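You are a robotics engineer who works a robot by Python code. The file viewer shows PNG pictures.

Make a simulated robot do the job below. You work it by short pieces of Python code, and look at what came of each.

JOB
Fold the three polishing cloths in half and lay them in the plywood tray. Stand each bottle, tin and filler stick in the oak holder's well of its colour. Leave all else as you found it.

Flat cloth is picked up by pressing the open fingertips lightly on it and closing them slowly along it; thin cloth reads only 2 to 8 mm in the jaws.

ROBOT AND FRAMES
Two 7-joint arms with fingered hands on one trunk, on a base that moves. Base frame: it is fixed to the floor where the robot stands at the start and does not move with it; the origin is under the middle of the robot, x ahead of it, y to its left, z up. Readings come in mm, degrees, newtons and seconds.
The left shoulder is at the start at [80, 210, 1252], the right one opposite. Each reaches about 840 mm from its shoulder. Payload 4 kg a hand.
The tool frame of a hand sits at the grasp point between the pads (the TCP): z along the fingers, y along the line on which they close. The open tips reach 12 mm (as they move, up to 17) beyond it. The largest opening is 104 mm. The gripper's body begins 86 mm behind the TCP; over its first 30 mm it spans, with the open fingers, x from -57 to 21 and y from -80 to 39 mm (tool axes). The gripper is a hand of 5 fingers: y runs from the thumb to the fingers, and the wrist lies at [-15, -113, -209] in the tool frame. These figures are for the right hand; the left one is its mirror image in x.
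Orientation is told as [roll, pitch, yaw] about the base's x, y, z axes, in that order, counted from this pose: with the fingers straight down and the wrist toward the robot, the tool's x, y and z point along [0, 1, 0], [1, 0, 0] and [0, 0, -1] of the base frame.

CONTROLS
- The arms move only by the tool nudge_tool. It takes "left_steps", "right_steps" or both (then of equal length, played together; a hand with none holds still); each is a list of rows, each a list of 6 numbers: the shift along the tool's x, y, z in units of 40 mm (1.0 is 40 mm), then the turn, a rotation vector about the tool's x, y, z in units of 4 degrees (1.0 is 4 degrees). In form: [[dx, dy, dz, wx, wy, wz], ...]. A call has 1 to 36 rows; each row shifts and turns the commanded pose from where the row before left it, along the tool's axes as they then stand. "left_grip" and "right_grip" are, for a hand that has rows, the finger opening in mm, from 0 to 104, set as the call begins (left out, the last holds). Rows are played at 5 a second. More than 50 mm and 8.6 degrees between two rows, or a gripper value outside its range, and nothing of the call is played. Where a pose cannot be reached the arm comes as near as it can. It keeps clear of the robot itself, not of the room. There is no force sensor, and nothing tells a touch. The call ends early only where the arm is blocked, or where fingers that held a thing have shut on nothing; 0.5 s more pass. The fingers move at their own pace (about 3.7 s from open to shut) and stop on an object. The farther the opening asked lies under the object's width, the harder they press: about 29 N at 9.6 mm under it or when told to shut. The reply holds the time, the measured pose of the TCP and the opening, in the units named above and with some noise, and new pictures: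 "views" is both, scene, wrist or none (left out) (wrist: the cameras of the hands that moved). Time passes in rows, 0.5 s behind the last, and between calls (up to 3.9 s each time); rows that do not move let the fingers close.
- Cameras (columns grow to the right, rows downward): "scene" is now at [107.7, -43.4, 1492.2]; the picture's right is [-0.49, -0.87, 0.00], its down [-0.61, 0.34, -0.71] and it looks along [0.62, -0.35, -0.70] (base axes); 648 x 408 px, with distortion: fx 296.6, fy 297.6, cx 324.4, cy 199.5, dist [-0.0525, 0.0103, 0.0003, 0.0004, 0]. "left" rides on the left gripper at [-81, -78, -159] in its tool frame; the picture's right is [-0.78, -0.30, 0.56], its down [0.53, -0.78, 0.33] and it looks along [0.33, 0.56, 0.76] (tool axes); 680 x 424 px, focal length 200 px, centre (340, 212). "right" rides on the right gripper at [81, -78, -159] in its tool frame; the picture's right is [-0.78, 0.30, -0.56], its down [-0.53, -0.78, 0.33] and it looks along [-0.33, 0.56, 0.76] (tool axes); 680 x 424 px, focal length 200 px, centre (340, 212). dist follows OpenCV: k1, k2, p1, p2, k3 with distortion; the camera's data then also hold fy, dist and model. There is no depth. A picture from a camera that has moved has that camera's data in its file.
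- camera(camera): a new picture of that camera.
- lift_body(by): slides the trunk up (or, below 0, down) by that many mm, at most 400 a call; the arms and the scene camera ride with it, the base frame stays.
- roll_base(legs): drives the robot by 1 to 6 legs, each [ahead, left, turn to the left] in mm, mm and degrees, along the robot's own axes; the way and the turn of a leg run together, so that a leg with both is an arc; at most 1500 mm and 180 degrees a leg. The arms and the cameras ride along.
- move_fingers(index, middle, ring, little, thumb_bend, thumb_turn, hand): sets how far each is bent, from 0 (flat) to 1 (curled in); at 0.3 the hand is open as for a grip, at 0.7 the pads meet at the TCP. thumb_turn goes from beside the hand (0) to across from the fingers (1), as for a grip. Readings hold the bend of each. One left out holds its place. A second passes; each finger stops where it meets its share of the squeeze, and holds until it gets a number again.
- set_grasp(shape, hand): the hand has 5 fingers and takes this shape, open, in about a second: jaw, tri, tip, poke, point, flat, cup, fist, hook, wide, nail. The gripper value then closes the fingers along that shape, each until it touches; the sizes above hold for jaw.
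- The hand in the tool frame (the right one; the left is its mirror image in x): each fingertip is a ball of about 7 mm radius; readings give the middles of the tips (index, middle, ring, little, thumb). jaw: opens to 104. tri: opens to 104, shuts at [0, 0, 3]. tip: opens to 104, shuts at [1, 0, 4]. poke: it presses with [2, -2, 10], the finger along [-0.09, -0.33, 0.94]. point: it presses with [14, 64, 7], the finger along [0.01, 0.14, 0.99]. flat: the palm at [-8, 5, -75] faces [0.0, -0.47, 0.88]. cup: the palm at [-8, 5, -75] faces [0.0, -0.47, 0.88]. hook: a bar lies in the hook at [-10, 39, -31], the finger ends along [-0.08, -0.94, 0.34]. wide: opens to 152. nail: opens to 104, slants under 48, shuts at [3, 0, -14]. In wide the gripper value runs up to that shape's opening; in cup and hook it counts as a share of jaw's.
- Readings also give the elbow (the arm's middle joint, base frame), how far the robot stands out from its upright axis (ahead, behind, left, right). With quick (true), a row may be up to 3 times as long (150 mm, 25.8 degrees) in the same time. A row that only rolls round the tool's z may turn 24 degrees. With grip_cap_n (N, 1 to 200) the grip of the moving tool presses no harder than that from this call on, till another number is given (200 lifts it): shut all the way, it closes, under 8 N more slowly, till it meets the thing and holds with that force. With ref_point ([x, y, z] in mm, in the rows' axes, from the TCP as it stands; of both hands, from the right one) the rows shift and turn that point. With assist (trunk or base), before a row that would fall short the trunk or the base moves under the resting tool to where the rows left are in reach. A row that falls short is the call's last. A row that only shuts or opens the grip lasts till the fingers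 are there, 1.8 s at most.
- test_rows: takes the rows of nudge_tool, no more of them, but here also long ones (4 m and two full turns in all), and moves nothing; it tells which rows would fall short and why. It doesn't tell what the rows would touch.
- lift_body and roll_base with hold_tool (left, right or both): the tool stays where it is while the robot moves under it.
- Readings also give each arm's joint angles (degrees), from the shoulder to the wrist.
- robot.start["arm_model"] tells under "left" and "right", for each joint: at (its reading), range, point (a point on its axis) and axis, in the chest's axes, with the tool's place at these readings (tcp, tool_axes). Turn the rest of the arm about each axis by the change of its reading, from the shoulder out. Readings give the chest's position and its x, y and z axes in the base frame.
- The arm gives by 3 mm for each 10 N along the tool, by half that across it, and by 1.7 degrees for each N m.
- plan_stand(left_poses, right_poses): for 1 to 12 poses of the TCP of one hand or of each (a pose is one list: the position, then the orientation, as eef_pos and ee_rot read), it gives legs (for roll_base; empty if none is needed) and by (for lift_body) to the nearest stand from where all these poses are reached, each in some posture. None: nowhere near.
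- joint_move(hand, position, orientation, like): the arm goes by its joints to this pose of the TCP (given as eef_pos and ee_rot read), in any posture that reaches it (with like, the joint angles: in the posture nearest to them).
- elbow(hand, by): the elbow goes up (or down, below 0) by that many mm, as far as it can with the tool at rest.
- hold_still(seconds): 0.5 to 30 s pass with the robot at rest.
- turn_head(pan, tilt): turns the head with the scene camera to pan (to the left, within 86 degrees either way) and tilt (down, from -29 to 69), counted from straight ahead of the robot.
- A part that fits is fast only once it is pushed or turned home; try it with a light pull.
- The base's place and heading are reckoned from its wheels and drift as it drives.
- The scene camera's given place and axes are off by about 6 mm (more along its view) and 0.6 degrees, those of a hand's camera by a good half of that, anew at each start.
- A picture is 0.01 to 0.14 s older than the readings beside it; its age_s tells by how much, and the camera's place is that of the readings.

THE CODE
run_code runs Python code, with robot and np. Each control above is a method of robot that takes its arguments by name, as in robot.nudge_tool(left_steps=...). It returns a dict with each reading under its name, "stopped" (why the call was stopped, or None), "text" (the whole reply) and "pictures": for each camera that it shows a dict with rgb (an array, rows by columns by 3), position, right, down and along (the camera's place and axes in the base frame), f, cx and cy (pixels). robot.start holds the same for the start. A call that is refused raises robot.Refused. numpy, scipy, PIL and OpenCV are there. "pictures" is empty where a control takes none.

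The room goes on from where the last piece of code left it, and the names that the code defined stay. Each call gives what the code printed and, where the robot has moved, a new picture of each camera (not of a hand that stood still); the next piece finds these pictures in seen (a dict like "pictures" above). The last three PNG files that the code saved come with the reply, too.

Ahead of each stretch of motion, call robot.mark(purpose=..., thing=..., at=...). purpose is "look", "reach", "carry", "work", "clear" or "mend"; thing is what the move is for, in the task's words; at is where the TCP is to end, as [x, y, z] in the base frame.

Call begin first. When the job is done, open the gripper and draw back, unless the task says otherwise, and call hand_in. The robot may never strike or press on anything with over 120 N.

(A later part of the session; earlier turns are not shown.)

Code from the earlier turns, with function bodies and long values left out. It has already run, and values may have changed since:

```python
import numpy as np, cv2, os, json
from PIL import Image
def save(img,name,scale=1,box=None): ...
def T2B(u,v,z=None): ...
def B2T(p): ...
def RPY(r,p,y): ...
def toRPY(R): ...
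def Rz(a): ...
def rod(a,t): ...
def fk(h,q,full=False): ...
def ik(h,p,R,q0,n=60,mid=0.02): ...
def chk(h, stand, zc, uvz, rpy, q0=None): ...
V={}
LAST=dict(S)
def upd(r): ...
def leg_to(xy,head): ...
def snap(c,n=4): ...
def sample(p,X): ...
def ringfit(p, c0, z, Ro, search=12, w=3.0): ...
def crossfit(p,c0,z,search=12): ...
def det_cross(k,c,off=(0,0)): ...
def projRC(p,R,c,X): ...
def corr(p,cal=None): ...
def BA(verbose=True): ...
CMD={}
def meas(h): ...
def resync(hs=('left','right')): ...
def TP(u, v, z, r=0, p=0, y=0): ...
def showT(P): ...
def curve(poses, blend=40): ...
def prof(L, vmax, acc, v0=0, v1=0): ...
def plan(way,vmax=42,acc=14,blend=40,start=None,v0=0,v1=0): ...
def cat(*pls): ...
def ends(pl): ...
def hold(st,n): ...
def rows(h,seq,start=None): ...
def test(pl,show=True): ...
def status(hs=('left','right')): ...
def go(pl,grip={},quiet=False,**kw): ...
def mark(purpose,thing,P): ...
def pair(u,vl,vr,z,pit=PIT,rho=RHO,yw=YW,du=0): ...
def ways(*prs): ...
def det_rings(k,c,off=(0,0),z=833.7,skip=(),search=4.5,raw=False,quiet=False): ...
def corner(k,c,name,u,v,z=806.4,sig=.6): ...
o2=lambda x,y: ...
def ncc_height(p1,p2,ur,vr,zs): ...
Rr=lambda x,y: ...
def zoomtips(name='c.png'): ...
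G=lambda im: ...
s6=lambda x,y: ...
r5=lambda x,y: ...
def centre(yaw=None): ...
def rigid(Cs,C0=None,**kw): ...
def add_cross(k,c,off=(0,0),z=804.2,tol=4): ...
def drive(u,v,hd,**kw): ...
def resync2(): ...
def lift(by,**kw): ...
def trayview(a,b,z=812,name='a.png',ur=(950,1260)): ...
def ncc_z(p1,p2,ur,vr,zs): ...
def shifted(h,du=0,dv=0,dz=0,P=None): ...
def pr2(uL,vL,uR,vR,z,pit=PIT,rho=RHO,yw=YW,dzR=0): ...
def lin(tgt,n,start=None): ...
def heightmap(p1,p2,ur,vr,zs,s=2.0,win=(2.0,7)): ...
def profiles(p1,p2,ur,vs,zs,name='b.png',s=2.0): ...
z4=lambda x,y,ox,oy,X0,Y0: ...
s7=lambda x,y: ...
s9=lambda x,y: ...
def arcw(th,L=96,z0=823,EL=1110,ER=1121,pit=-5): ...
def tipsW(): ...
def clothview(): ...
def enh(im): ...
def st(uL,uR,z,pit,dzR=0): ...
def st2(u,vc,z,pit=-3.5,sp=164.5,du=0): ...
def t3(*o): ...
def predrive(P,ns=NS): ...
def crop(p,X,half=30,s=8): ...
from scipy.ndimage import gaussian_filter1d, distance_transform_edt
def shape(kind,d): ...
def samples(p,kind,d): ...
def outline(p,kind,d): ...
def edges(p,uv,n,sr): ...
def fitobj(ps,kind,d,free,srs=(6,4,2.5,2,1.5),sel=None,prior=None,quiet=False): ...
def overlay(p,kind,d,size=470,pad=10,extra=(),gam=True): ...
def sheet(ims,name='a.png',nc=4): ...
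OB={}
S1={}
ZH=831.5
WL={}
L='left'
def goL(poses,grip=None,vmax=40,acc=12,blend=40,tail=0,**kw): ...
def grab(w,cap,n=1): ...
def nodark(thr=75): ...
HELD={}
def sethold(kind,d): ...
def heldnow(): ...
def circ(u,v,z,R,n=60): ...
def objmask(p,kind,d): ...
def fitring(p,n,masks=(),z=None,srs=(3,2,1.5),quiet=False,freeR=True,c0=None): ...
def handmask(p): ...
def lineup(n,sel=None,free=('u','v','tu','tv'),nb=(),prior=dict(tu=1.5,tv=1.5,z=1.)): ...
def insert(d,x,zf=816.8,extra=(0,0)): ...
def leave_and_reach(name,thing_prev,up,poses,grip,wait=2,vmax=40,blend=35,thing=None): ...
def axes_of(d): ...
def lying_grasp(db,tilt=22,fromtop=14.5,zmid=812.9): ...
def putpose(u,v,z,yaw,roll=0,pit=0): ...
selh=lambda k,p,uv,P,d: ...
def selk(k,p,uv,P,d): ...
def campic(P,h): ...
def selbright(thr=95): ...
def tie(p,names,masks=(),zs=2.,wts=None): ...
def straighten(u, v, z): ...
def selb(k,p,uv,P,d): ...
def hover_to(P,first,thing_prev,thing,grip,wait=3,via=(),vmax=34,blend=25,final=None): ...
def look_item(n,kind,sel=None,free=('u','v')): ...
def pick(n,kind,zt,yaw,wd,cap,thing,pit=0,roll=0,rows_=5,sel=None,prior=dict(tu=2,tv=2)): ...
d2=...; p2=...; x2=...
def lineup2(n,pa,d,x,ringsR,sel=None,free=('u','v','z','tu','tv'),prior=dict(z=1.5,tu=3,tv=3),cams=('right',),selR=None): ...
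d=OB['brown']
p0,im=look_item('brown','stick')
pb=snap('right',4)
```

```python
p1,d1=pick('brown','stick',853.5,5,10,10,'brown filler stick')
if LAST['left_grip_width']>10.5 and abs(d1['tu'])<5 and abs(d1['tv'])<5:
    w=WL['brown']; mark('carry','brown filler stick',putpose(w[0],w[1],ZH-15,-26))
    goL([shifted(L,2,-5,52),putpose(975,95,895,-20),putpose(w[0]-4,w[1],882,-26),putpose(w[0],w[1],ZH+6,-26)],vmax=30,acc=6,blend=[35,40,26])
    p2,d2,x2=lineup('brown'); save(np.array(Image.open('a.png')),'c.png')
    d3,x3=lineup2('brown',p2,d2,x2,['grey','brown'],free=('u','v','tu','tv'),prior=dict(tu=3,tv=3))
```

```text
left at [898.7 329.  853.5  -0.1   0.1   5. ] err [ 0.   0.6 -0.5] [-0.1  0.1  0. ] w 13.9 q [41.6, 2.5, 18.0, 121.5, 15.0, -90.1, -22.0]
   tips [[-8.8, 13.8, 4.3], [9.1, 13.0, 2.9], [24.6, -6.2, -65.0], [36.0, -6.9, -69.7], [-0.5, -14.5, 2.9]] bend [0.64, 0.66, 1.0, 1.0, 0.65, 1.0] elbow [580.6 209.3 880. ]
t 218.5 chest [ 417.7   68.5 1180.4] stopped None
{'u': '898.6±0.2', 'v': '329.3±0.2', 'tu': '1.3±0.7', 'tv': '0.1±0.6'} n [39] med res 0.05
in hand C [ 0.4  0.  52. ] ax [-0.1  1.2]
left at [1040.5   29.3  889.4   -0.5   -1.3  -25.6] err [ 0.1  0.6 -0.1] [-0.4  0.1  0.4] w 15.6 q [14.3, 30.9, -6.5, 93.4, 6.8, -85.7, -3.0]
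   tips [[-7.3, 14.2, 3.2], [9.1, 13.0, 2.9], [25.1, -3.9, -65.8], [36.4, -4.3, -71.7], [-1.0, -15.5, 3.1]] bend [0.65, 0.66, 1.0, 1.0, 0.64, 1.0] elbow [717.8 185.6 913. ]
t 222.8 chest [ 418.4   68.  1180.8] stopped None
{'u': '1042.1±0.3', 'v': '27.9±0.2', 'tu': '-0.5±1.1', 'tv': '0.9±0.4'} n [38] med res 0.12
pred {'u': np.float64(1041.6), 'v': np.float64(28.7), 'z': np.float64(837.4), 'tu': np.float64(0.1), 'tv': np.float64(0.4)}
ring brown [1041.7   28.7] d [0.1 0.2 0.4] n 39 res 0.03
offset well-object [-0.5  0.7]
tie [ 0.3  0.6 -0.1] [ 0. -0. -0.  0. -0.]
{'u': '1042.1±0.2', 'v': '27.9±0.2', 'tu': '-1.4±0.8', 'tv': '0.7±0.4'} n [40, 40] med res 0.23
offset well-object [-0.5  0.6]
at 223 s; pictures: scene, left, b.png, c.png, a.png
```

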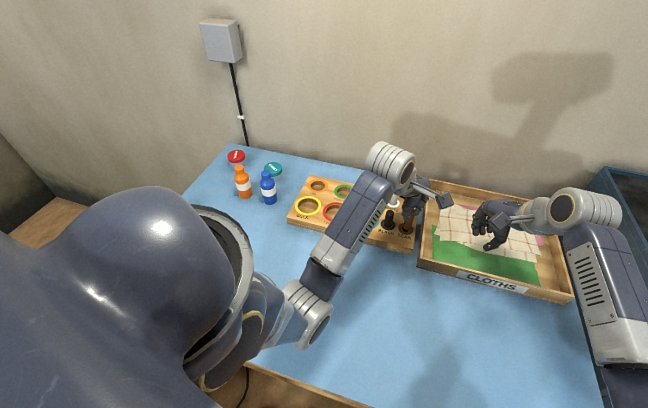

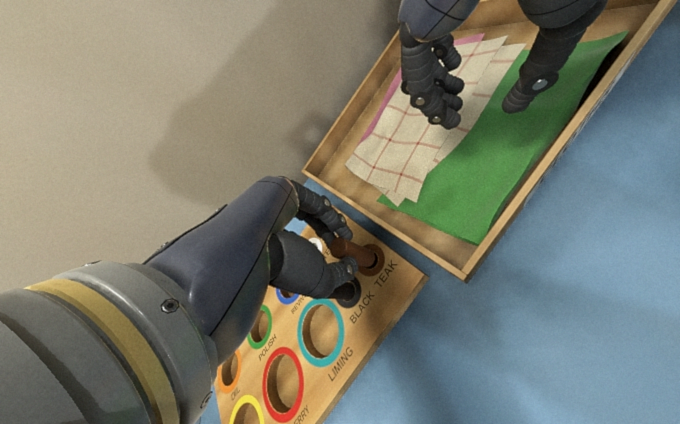

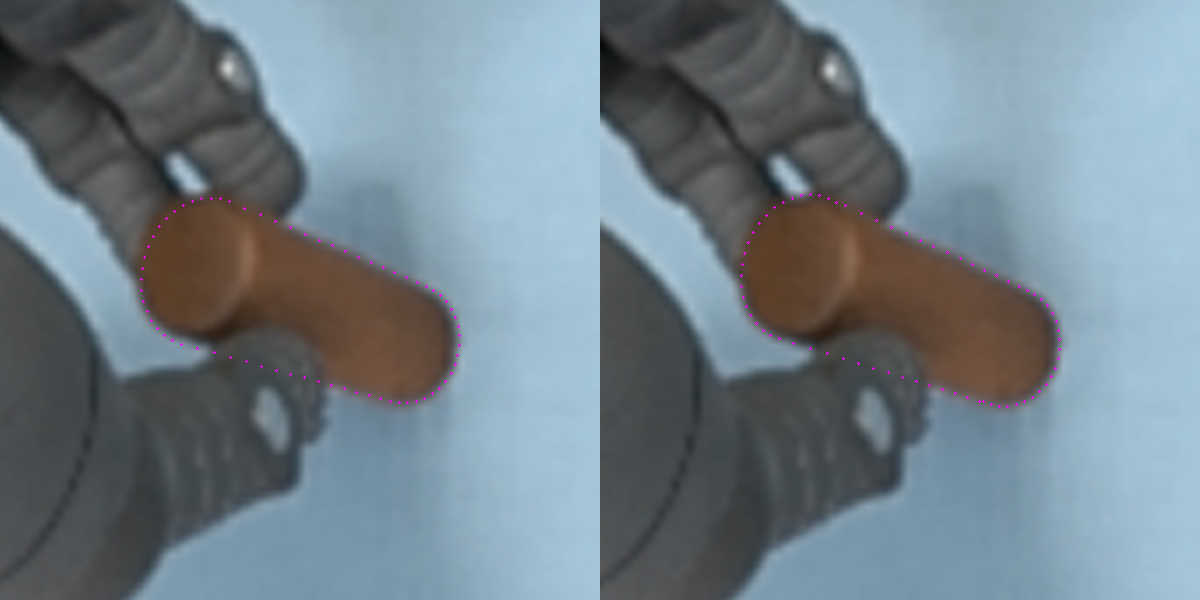

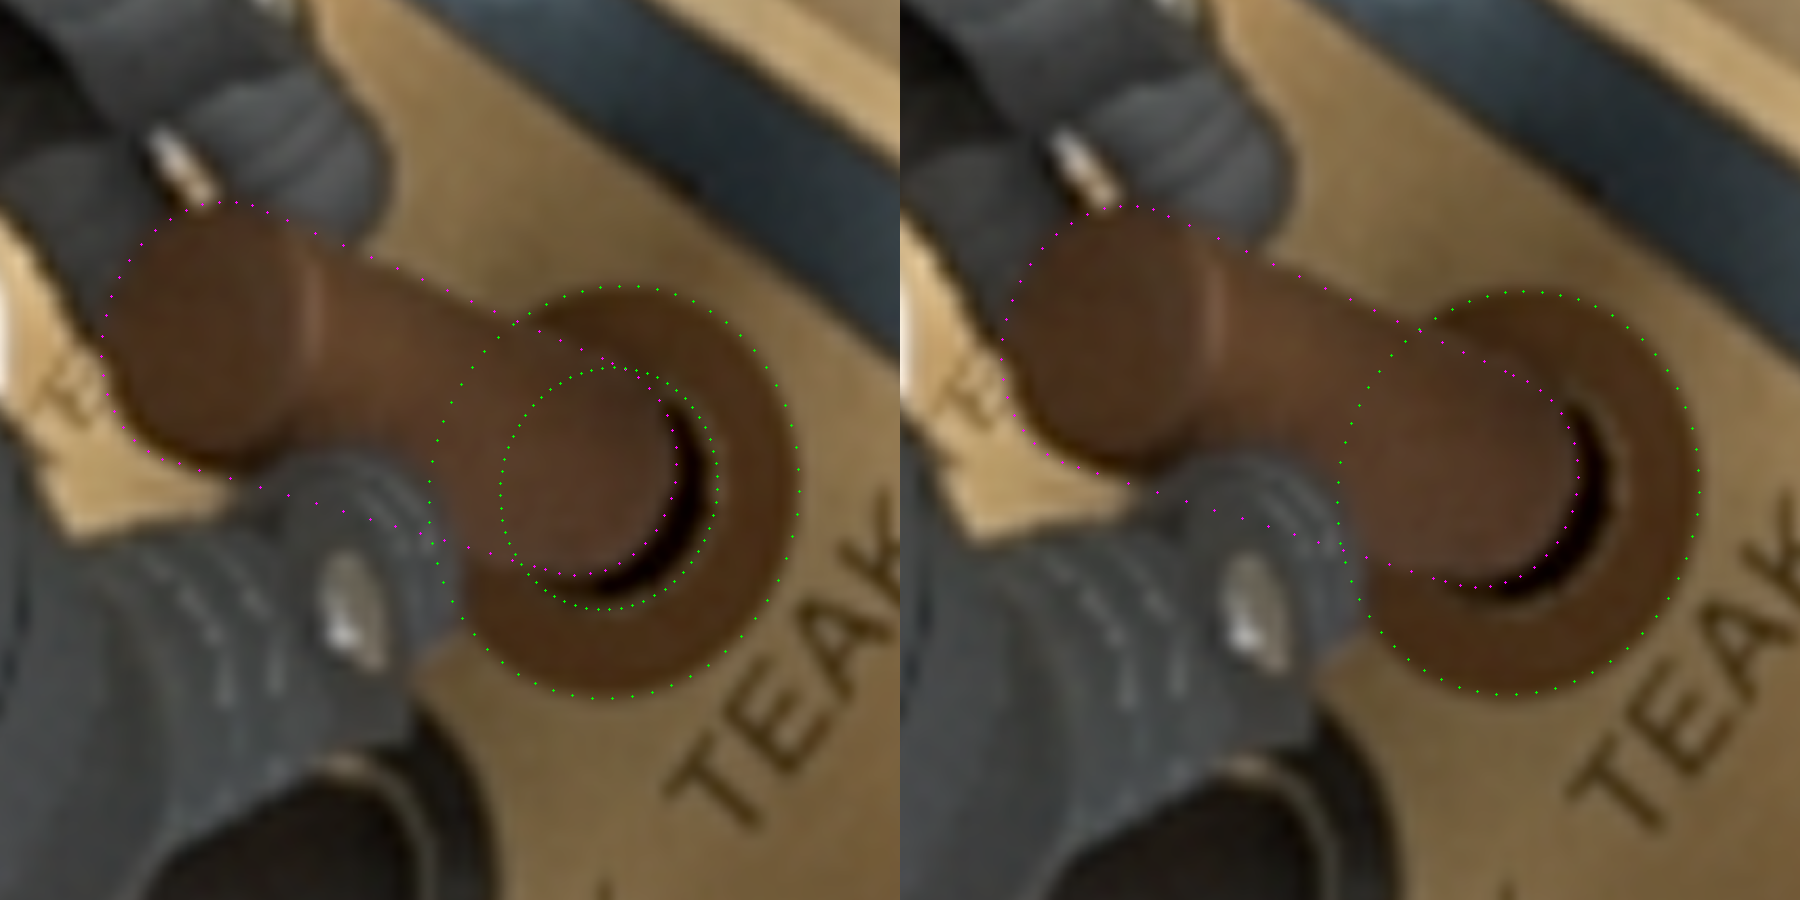

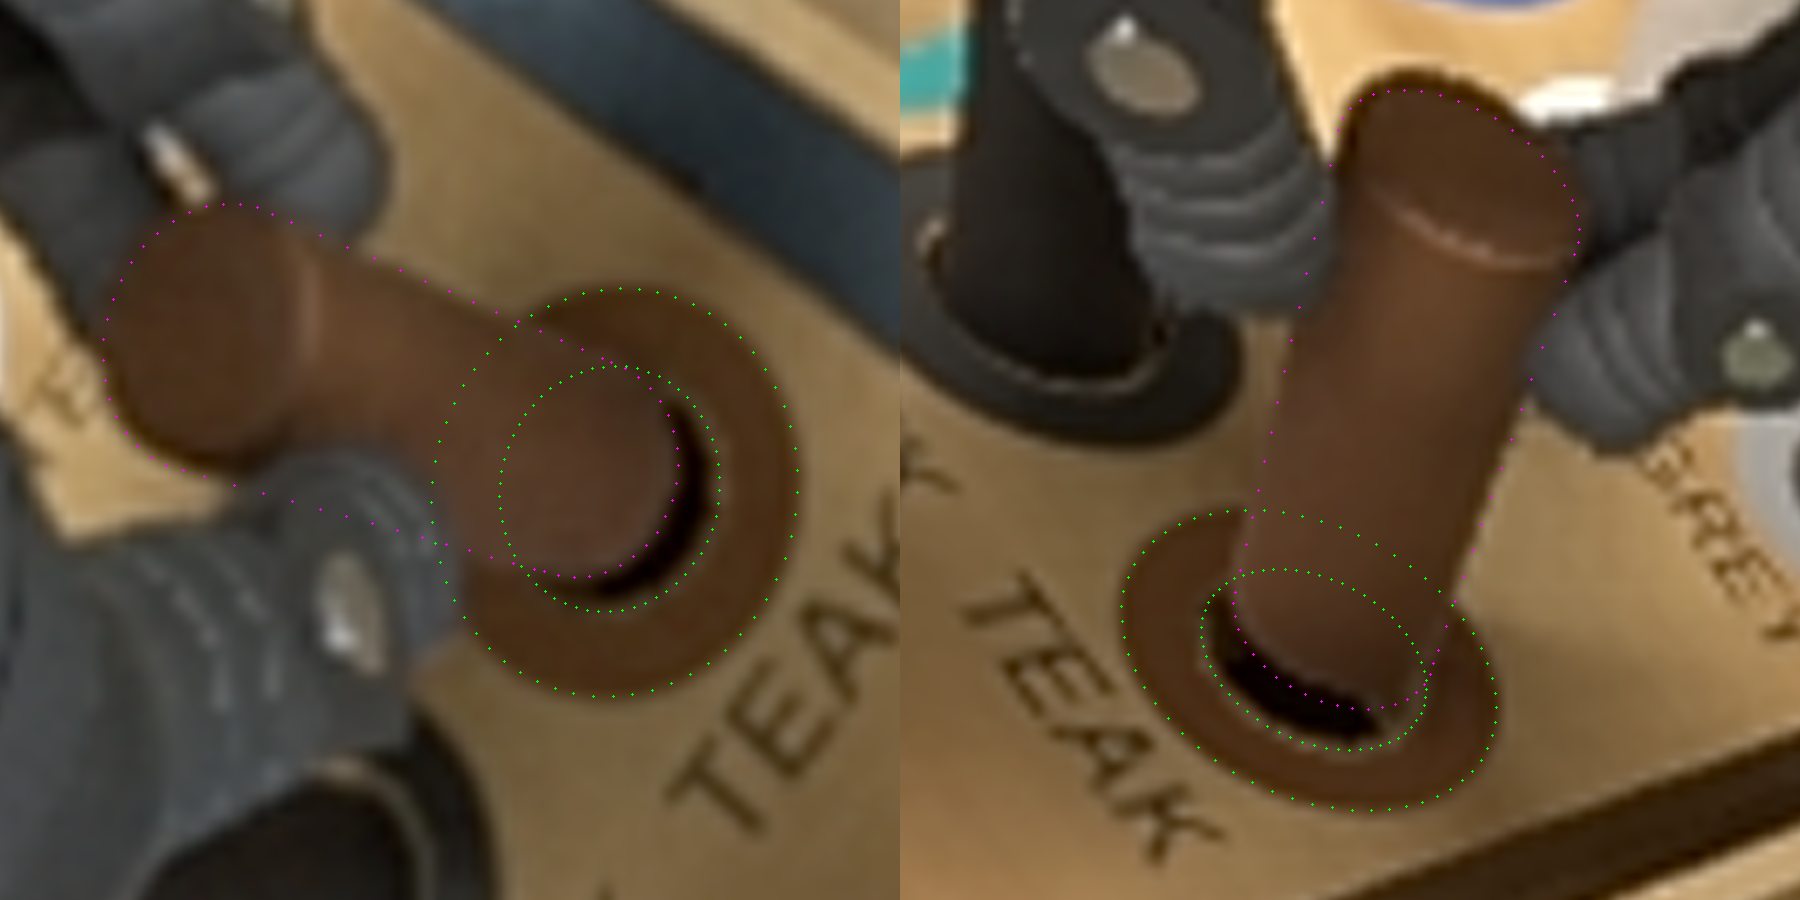

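```python
sethold('stick',d2)
p3=insert(d2,x2)
ps=snap('scene',8)
BT=dict(z=805.8,r=19.4,hs=72,rn=9.5,h=102.9,hc=16.1,rc=12.05)
TN=dict(z=803.5,r=26.0,rl=26.9,h=39.2,hl=11.7)
ims=[]
for n,(u,v) in(('blue',(1047,414)),('orange',(1044.5,493))):
    OB[n]=fitobj([ps],'bottle',dict(BT,u=u,v=v),['u','v'],srs=(3,2,1.5)); ims.append(overlay(ps,'bottle',OB[n]))
lid=lambda k,p,uv,P,d:P[:,2]>d['z']+d['h']-13
for n,(u,v) in(('teal',(1142,450)),('red',(1165,590))):
    OB[n]=fitobj([ps],'tin',dict(TN,u=u,v=v),['u','v'],srs=(3,2,1.5),sel=lid); ims.append(overlay(ps,'tin',OB[n]))
for n,kind,M,(u,v),pp in(('green','bottle',BT,(693,627),[V[1]['scene'],V[2]['left'],V[7]['scene']]),('yellow','tin',TN,(900,635),[V[1]['scene'],V[0]['left'],V[0]['scene']])):
    S1[n]=fitobj(pp[:1],kind,dict(M,u=u,v=v),['u','v'],srs=(6,4,3,2,1.5)); ims+=[overlay(p,kind,S1[n]) for p in pp[:2]]
sheet(ims,'b.png')
```

```text
in hand C [-0.1  0.8 52. ] ax [0.1 0.4]
left at [1040.2   29.6  868.8   -0.5   -1.3  -25.6] err [ 0.2  0.2 -0.1] [-0.4  0.1  0.4] w 13.3 q [14.4, 28.4, -6.5, 92.3, 6.6, -82.2, -3.5]
   tips [[-9.0, 14.6, 3.7], [7.5, 14.0, 3.1], [25.1, -3.9, -65.8], [36.4, -4.3, -71.7], [0.1, -13.8, 3.0]] bend [0.64, 0.66, 1.0, 1.0, 0.65, 1.0] elbow [707.1 188.8 908. ]
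t 224.6 chest [ 418.4   68.  1180.8] stopped None
change of error [ 0.1 -0.4  0. ]
pred {'u': 1041.8, 'v': 28.3, 'z': 816.8, 'tu': -0.5, 'tv': 0.9}
{'u': '1046.1±0.4', 'v': '414.0±0.3'} n [138] med res 0.14
{'u': '1043.7±0.4', 'v': '493.0±0.3'} n [140] med res 0.11
{'u': '1142.8±0.8', 'v': '447.3±0.6'} n [47] med res 0.17
{'u': '1163.8±0.7', 'v': '588.8±0.6'} n [55] med res 0.07
{'u': '692.0±0.1', 'v': '626.5±0.3'} n [129] med res 0.11
{'u': '906.5±0.4', 'v': '636.6±0.5'} n [97] med res 0.20
at 225 s; pictures: scene, left, a.png, b.png
```

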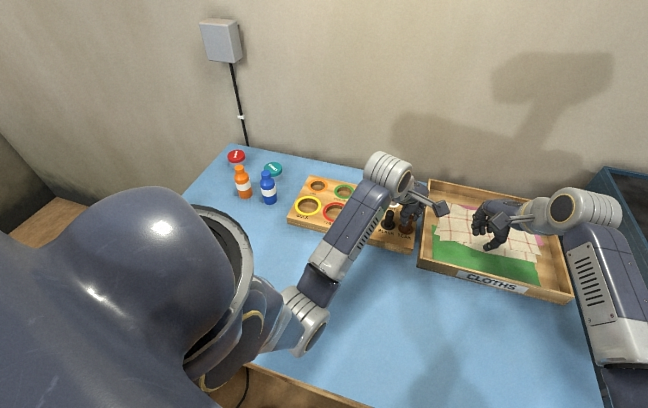

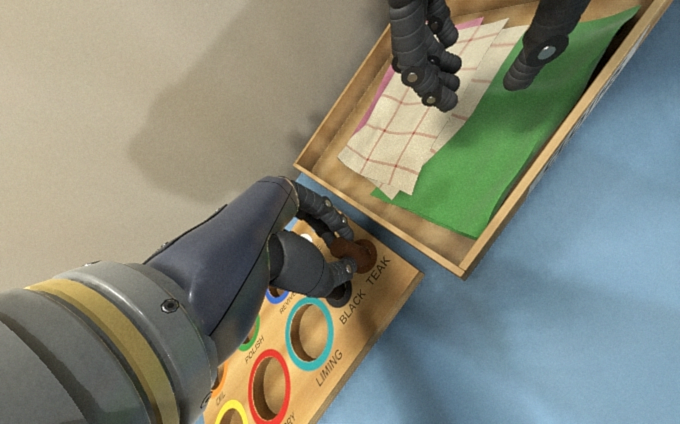

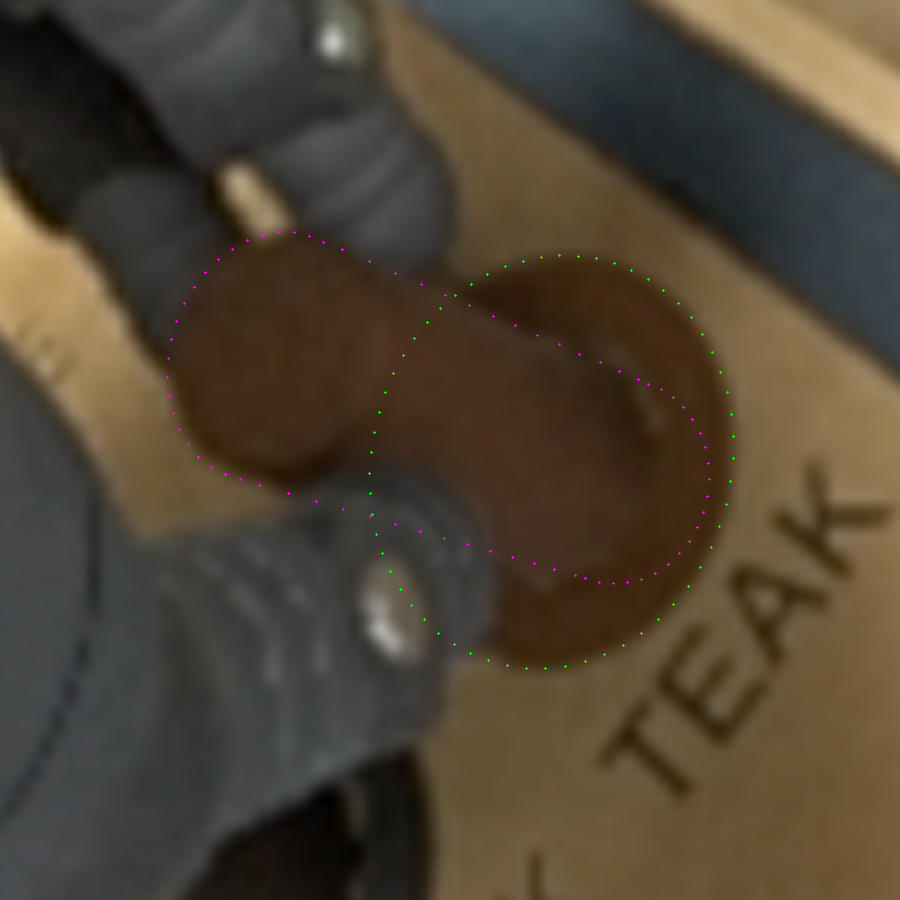

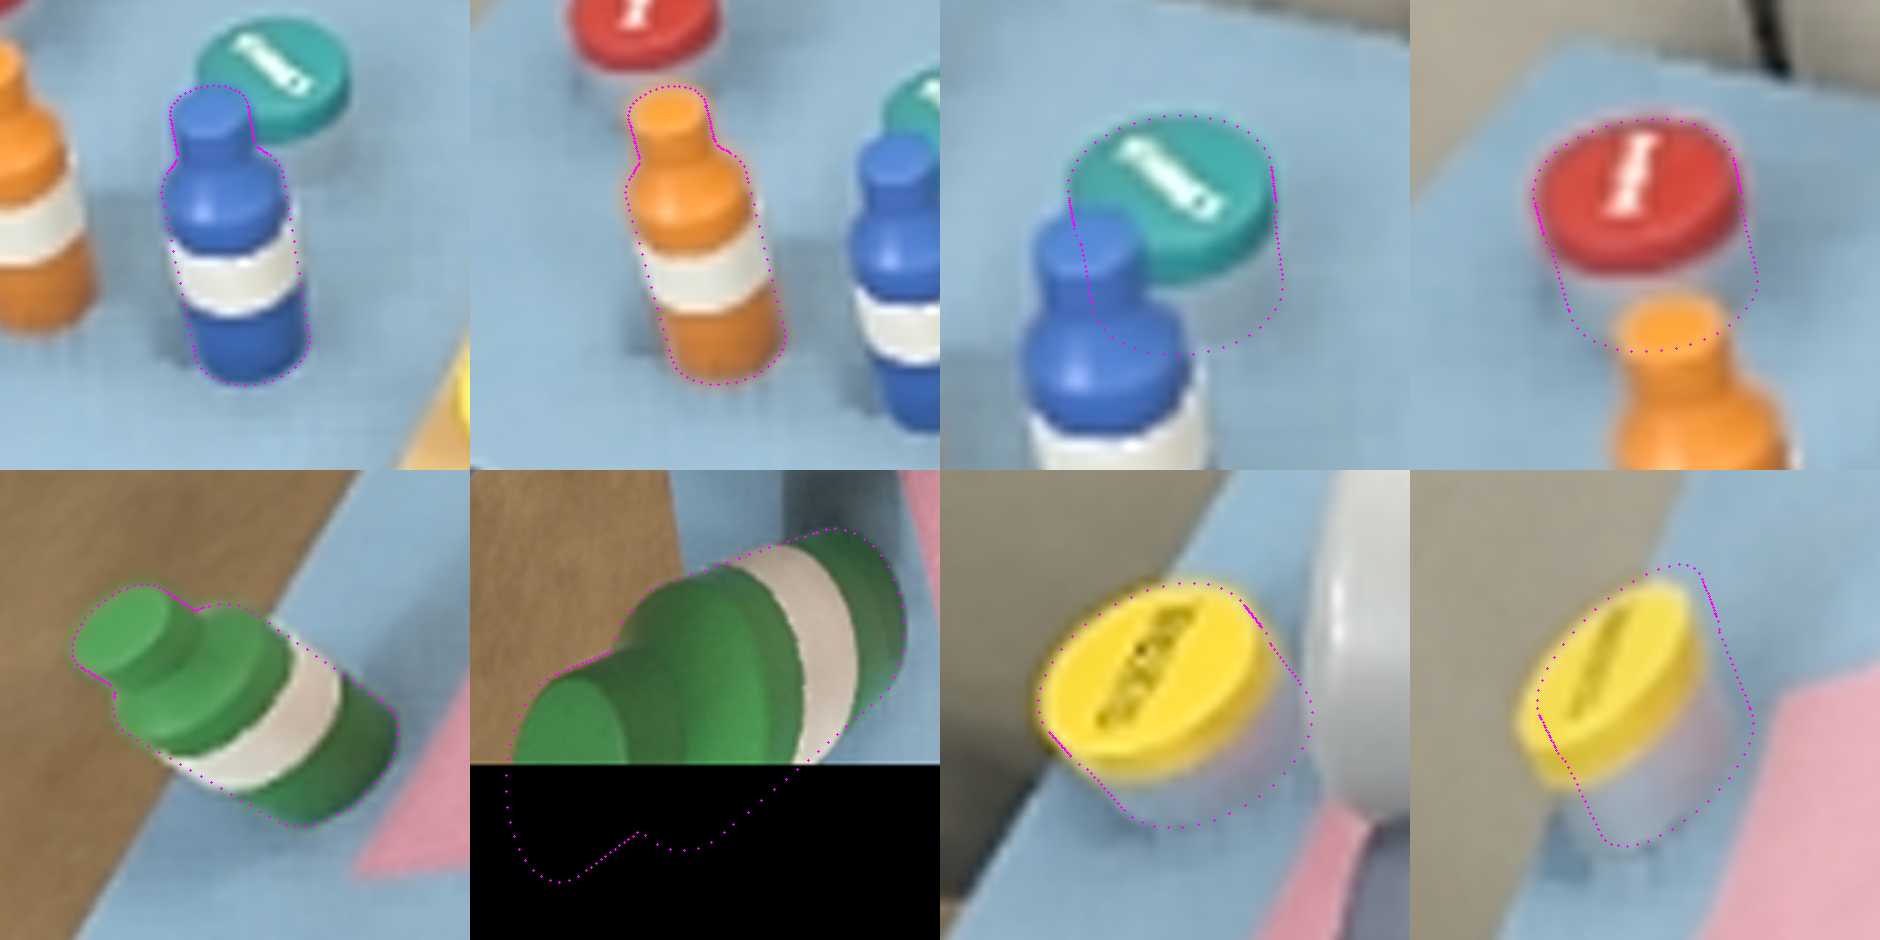

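```python
d=OB['blue']
hover_to(TP(d['u'],d['v'],945,0,-2,14),shifted(L,0,0,66),'brown filler stick','blue bottle',40,wait=3,via=[TP(d['u']-3,d['v']-40,968,0,-2,12)],blend=[22,35],final=TP(d['u'],d['v'],903))
p0,im=look_item('blue','bottle')
ps=snap('scene',5); hm=distance_transform_edt(~handmask(p0))
d_=fitobj([p0],'bottle',OB['blue'],['u','v','z','h','hs','r','rc'],srs=(2,1.5),sel=lambda k,p,uv,P,d:hm[uv[:,1].astype(int),uv[:,0].astype(int)]>1,prior=dict(h=2,hs=2))
pb=snap('right',4); sheet([im,overlay(p0,'bottle',d_,size=700,pad=10),cv2.resize(G(pb['rgb'][20:170,180:330]),(700,700),interpolation=cv2.INTER_CUBIC)][1:])
```

```text
left at [1046.   413.9  943.8   -0.2   -1.9   14.2] err [-0.1 -0.1 -1.2] [-0.2  0.   0.2] w 38.8 q [47.7, 39.8, 12.5, 92.7, 3.3, -94.3, -16.3]
   tips [[-9.6, 26.7, 4.0], [7.8, 26.6, 3.8], [25.1, -6.9, -54.9], [35.7, -7.7, -61.9], [0.4, -27.8, 3.1]] bend [0.54, 0.55, 0.95, 0.96, 0.55, 1.0] elbow [752.9 270.7 938. ]
t 230.9 chest [ 418.5   68.9 1180.8] stopped None
{'u': '1047.2±0.2', 'v': '413.8±0.2'} n [96] med res 0.24
was 1046.1 414.0
{'u': '1048.5±1.1', 'v': '415.8±1.7', 'z': '800.9±4.3', 'h': '102.7±1.1', 'hs': '72.3±1.2', 'r': '20.0±0.4', 'rc': '12.8±0.3'} n [91] med res 0.15
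at 231 s; pictures: scene, left, a.png
```

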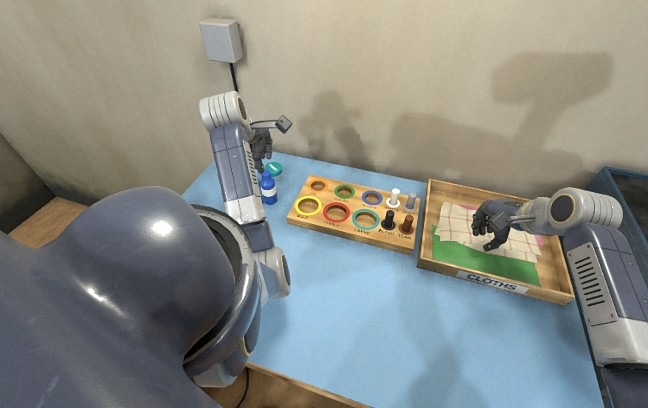

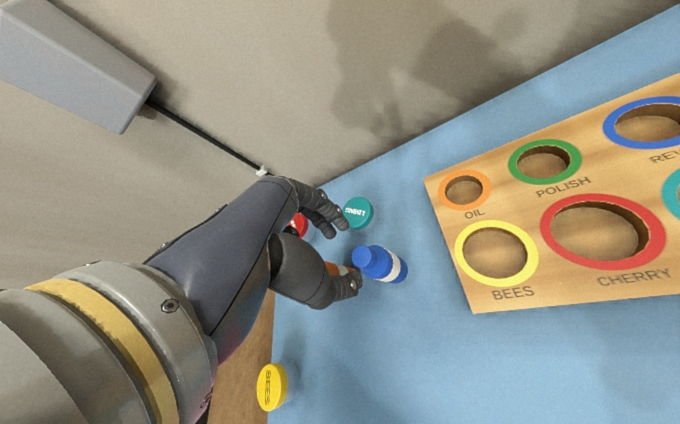

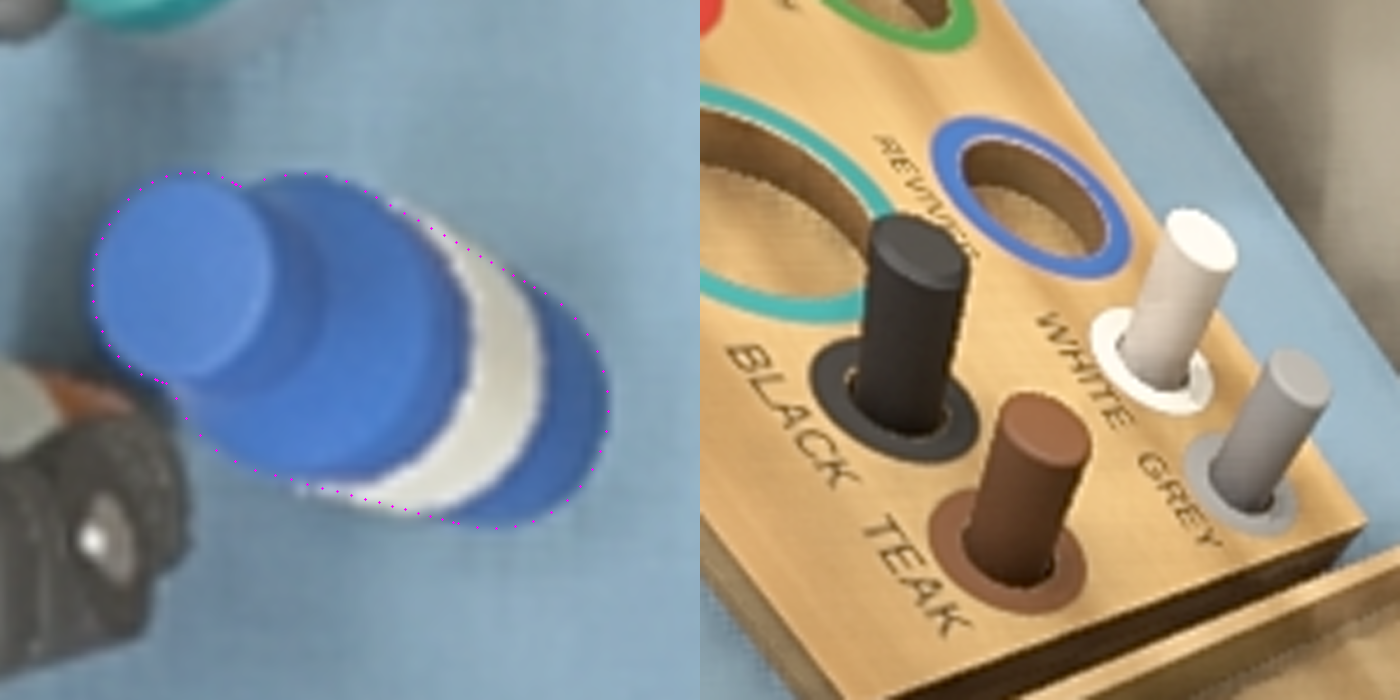

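```python
for n in('orange','green','yellow','red'): fitring(p0,n)
OB['yellow']=fitobj([p0],'tin',dict(TN,u=910,v=633),['u','v'],srs=(4,3,2,1.5),sel=lid)
OB['teal']=fitobj([p0],'tin',OB['teal'],['u','v'],srs=(3,2,1.5),sel=lid)
BT.update(r=19.6,rc=12.4); OB['blue'].update(r=19.6,rc=12.4); OB['orange'].update(r=19.6,rc=12.4)
p1,d1=pick('blue','bottle',903.3,12,14,14,'blue bottle',pit=-2)
```

```text
ring orange [1122.4  294.5] d [ 0.4 -0.3  0.7] n 60 res 0.06
ring green [1122.9  214.7] d [0.5 0.  0.4] n 60 res 0.05
ring yellow [1039.4  293.7] d [ 1.  -0.4  0.5] n 60 res 0.11
ring red [1040.1  214. ] d [ 1.2 -0.   0.3] n 60 res 0.10
{'u': '909.6±0.2', 'v': '632.4±0.4'} n [54] med res 0.27
{'u': '1144.1±0.4', 'v': '447.2±0.3'} n [47] med res 0.09
left at [1046.7  414.3  903.2   -0.2   -2.    12.3] err [-0.6  0.4 -0.8] [-0.2 -0.   0.3] w 16.3 q [47.7, 34.8, 13.2, 90.8, 5.5, -87.9, -18.9]
   tips [[-9.1, 15.0, 4.7], [9.4, 15.1, 3.5], [24.7, -6.2, -64.8], [37.7, -5.7, -69.9], [0.0, -17.8, 3.5]] bend [0.63, 0.64, 1.0, 1.0, 0.62, 1.0] elbow [732.6 263.8 923. ]
t 234.3 chest [ 418.5   69.  1180.8] stopped None
{'u': '1045.0±0.2', 'v': '416.4±0.2', 'tu': '0.0±0.3', 'tv': '-1.6±0.3'} n [63] med res 0.12
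in hand C [ 2.8 -4.7 97.3] ax [-1.7  1.7]
at 234 s; pictures: scene, left, b.png
```

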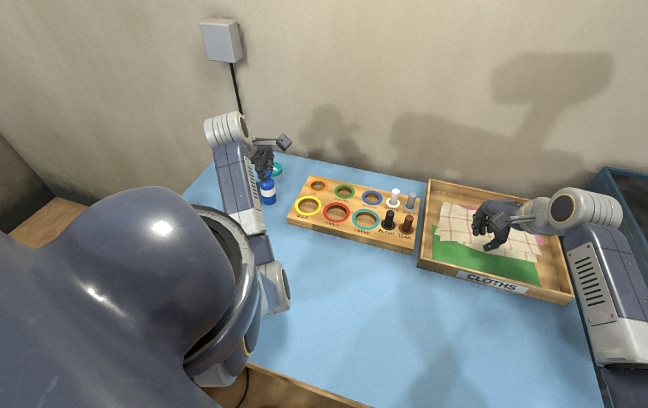

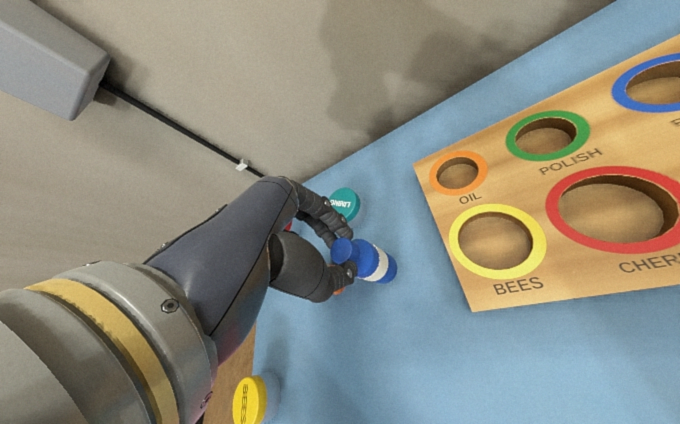

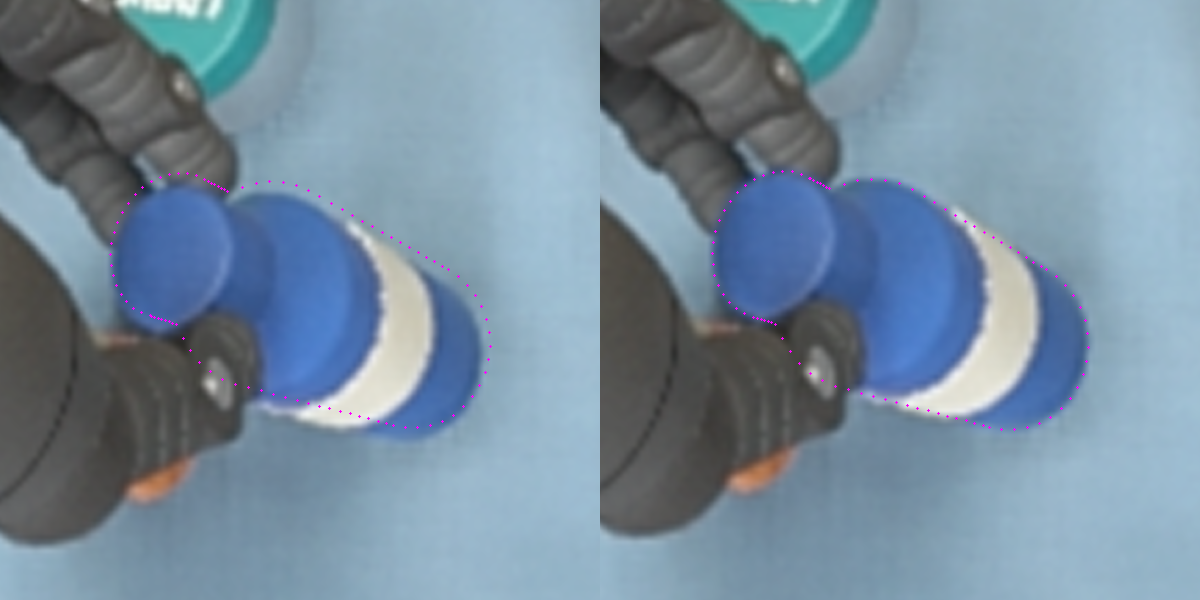

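```python
for n,dd in dict(orange=(.4,-.3),green=(.5,0),yellow=(1,-.4),red=(1.2,0),blue=(.9,-.3),teal=(1.2,-.4)).items(): WL[n][0]+=dd[0]; WL[n][1]+=dd[1]
w=WL['blue']; mark('carry','blue bottle',putpose(w[0],w[1],ZH-11,-10,0,-2))
goL([shifted(L,1,-3,66),putpose(w[0]-2,w[1]+8,878,-10,0,-2),putpose(w[0],w[1],ZH+10,-10,0,-2)],vmax=28,acc=5,blend=[32,28])
p2,d2,x2=lineup('blue',nb=('teal','green')); save(np.array(Image.open('a.png')),'c.png')
d3,x3=lineup2('blue',p2,d2,x2,['blue','teal','grey','white'],free=('u','v','z','tu','tv'),prior=dict(z=2,tu=3,tv=3))
```

```text
left at [1125.7  134.4  939.1   -2.2   -1.8   -9.8] err [0.2 0.2 0.2] [-0.5 -0.1  0.1] w 16.7 q [22.8, 44.2, 0.5, 82.2, 4.5, -87.5, -2.7]
   tips [[-9.4, 15.7, 4.2], [9.4, 15.1, 3.5], [24.2, -3.4, -66.2], [37.7, -5.7, -69.9], [0.0, -17.8, 3.5]] bend [0.64, 0.64, 1.0, 1.0, 0.63, 1.0] elbow [778.3 197.2 952. ]
t 238.5 chest [ 418.9   68.2 1180.8] stopped None
{'u': '1124.8±0.2', 'v': '133.4±0.3', 'tu': '-0.6±0.5', 'tv': '0.1±0.3'} n [61] med res 0.19
pred {'u': np.float64(1124.0), 'v': np.float64(133.8), 'z': np.float64(841.7), 'tu': np.float64(-0.1), 'tv': np.float64(0.5)}
ring blue [1123.8  134.3] d [ 0.1 -0.1  0.5] n 39 res 0.03
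ring teal [1040.8  133.4] d [ 0.3 -0.2  0.3] n 60 res 0.06
ring green [1123.   214.3] d [ 0.  -0.4  0.2] n 39 res 0.04
offset well-object [-1.   0.9]
tie [ 0.6  0.8 -0.4] [-0.  -0.1 -0.1  0.   0.1 -0.1  0.1  0.1 -0.1]
{'u': '1124.9±0.3', 'v': '133.3±0.3', 'z': '841.3±0.5', 'tu': '-0.6±0.3', 'tv': '0.3±0.2'} n [66, 46] med res 0.27
offset well-object [-1.2  1.1]
at 239 s; pictures: scene, left, c.png, a.png
```

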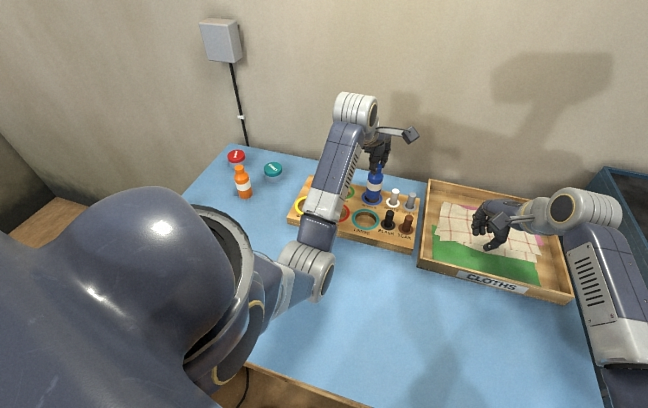

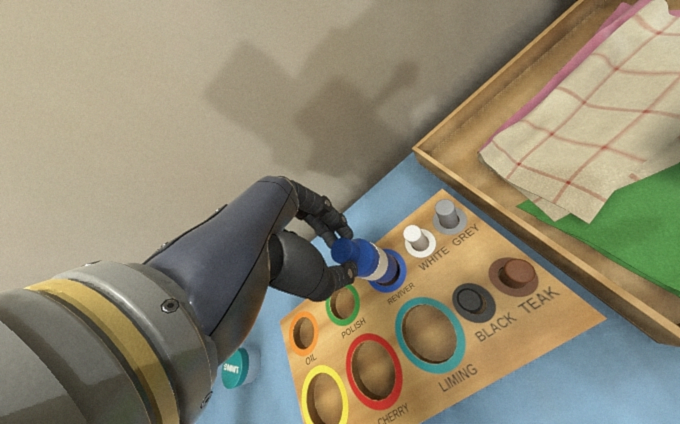

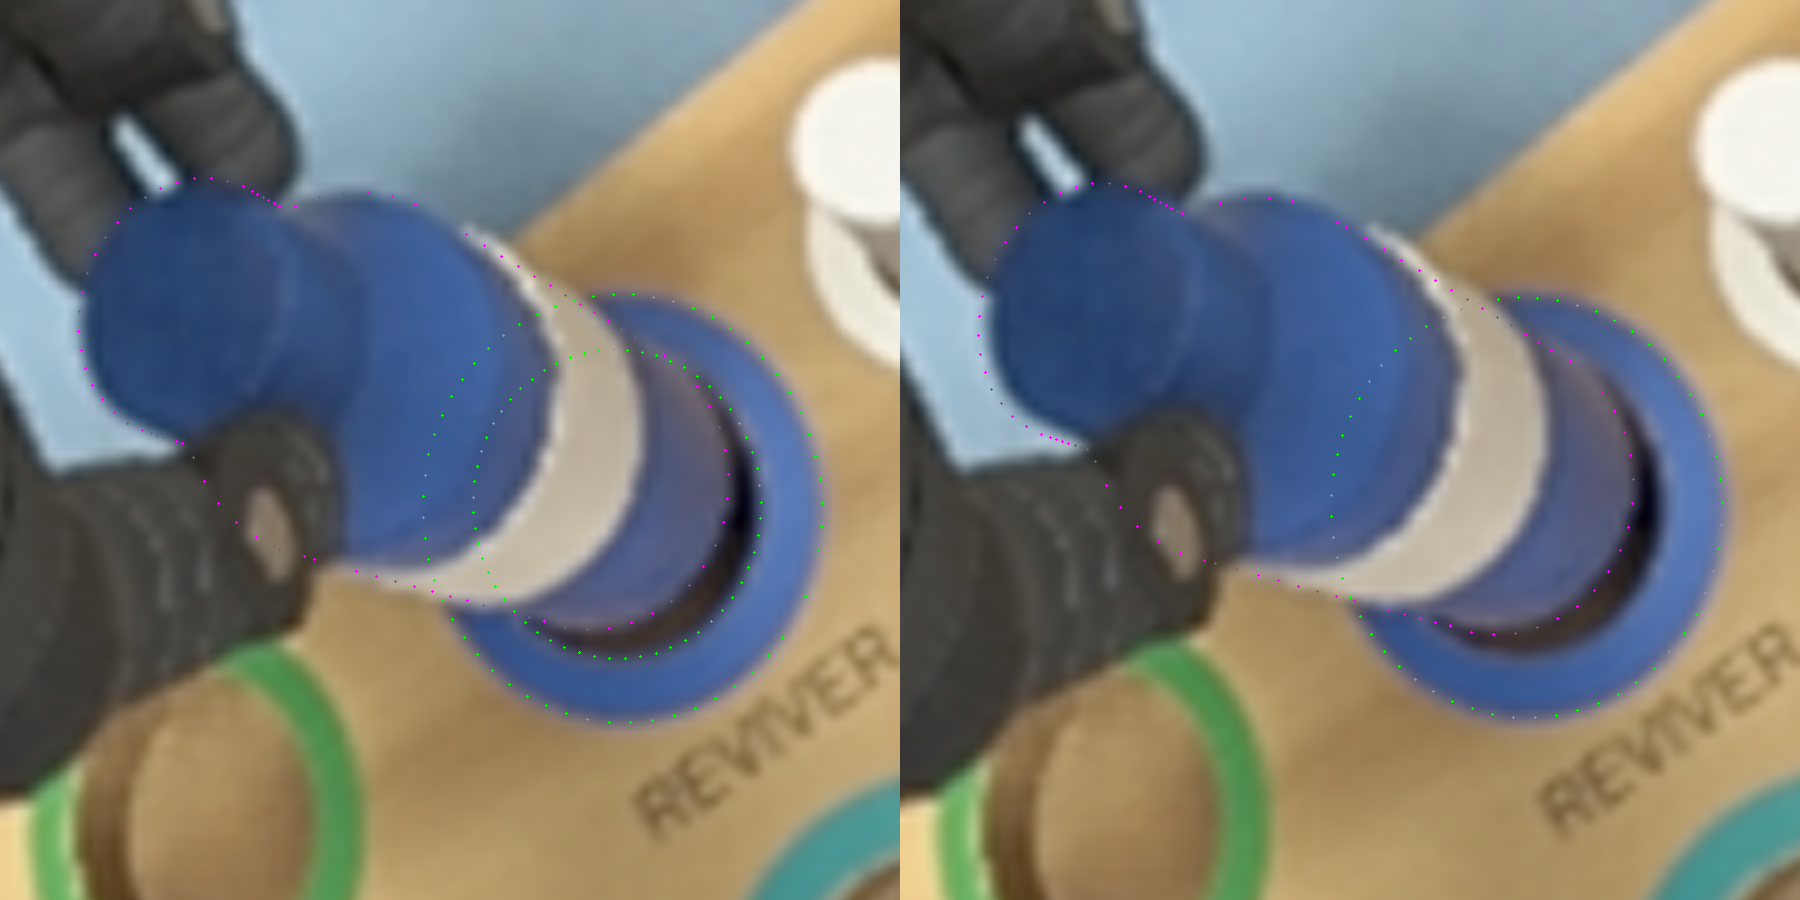

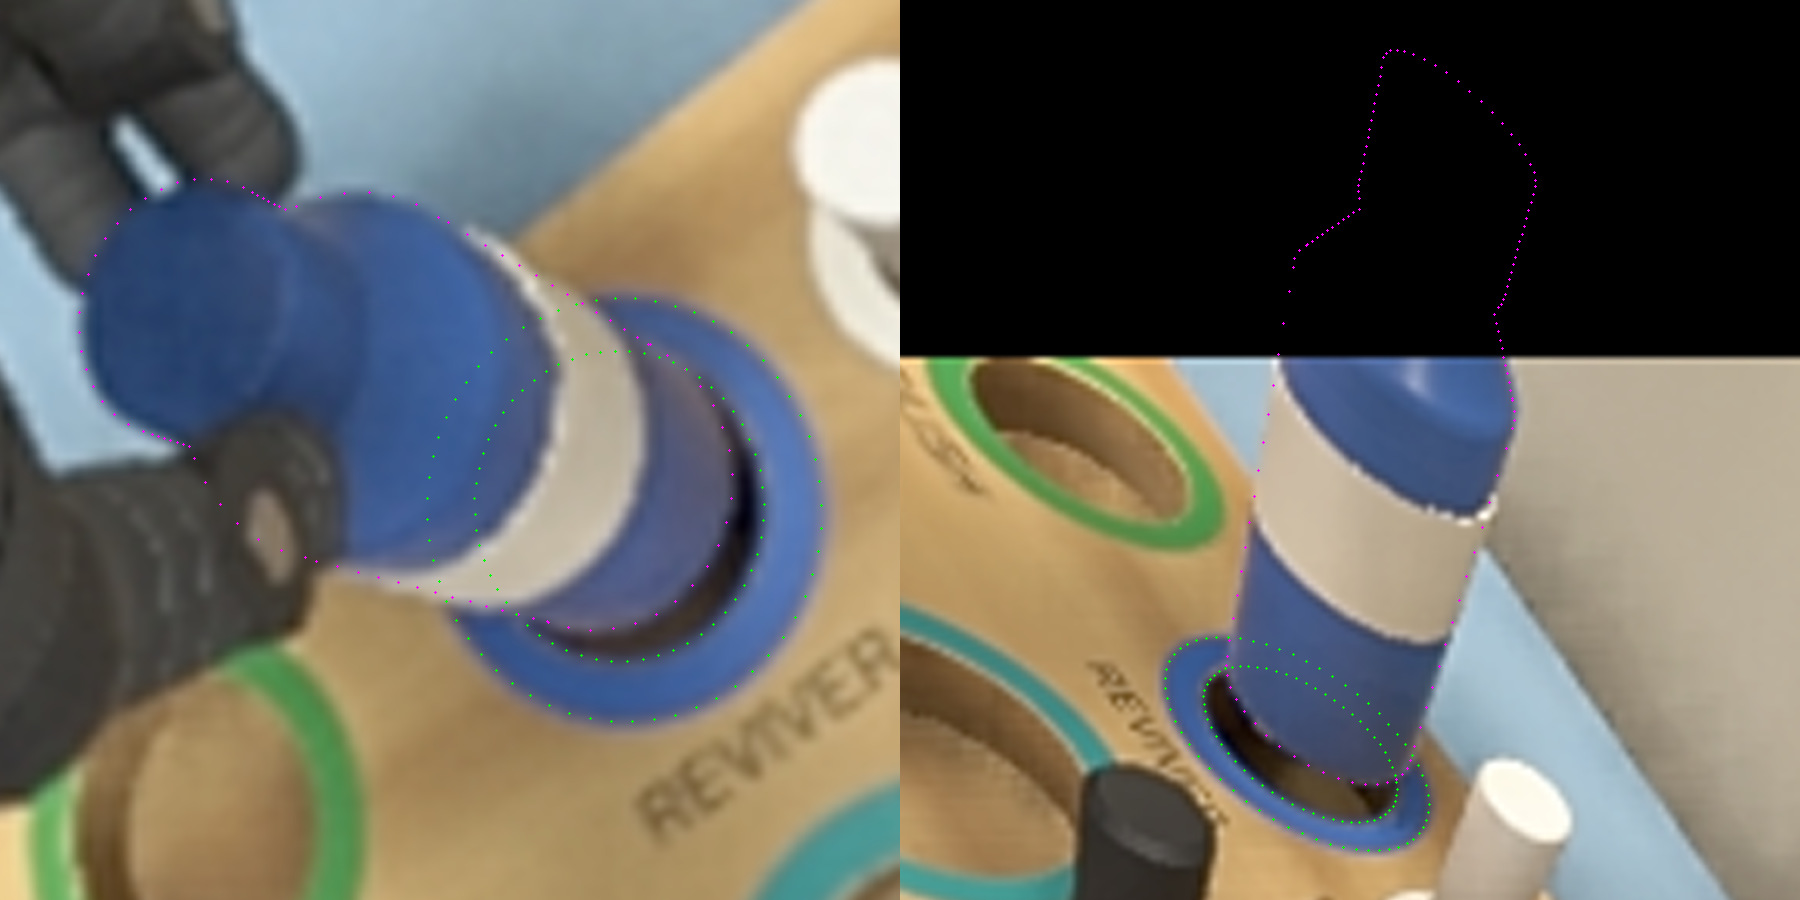

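```python
def insert(d,x,zoff=0,zf=816.6,extra=(0,0)):
    du,dv=x[0]-d['u']+extra[0],x[1]-d['v']+extra[1]; e0=meas(L)[0]-CMD[L][0]; zb=d['z']-zoff
    a_=shifted(L,du,dv,ZH+2.5-zb); b_=shifted(L,du,dv,ZH-3-zb); c_=shifted(L,du,dv,zf-zb)
    go(cat(lin({L:a_},2),lin({L:b_},2,{L:a_}),lin({L:c_},3,{L:b_})))
    print('change of error',B2T(meas(L)[0]-CMD[L][0]-e0))
    p=snap(L,4); dp=heldnow(); print('pred',{k:round(float(dp[k]),1) for k in('u','v','z','tu','tv')})
    pb=snap('right',4); ex=[circ(x[0],x[1],ZH,x[2])]
    sheet([overlay(q,HELD['kind'],dp,size=850,pad=10,extra=ex) for q in(p,pb)]); return p
sethold('bottle',d2)
p3=insert(d2,x2,zoff=4.3,extra=(-.1,.1))
```

```text
in hand C [ 2.6 -3.8 97.3] ax [-2.2  1.2]
left at [1124.4  135.   918.7   -1.8   -1.6   -9.8] err [ 0.  -0.2  0.6] [-0.   0.1  0.1] w 16.0 q [22.7, 41.8, 0.3, 81.7, 4.2, -84.9, -3.0]
   tips [[-7.8, 15.3, 4.7], [9.4, 15.1, 3.5], [24.2, -3.4, -66.2], [37.7, -5.7, -69.9], [0.0, -17.8, 3.5]] bend [0.63, 0.64, 1.0, 1.0, 0.63, 1.0] elbow [768.3 198.3 944. ]
t 240.4 chest [ 418.9   68.2 1180.8] stopped None
change of error [-0.2 -0.4  0.4]
pred {'u': 1123.3, 'v': 134.8, 'z': 821.3, 'tu': -0.5, 'tv': -0.3}
at 240 s; pictures: scene, left, a.png
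```

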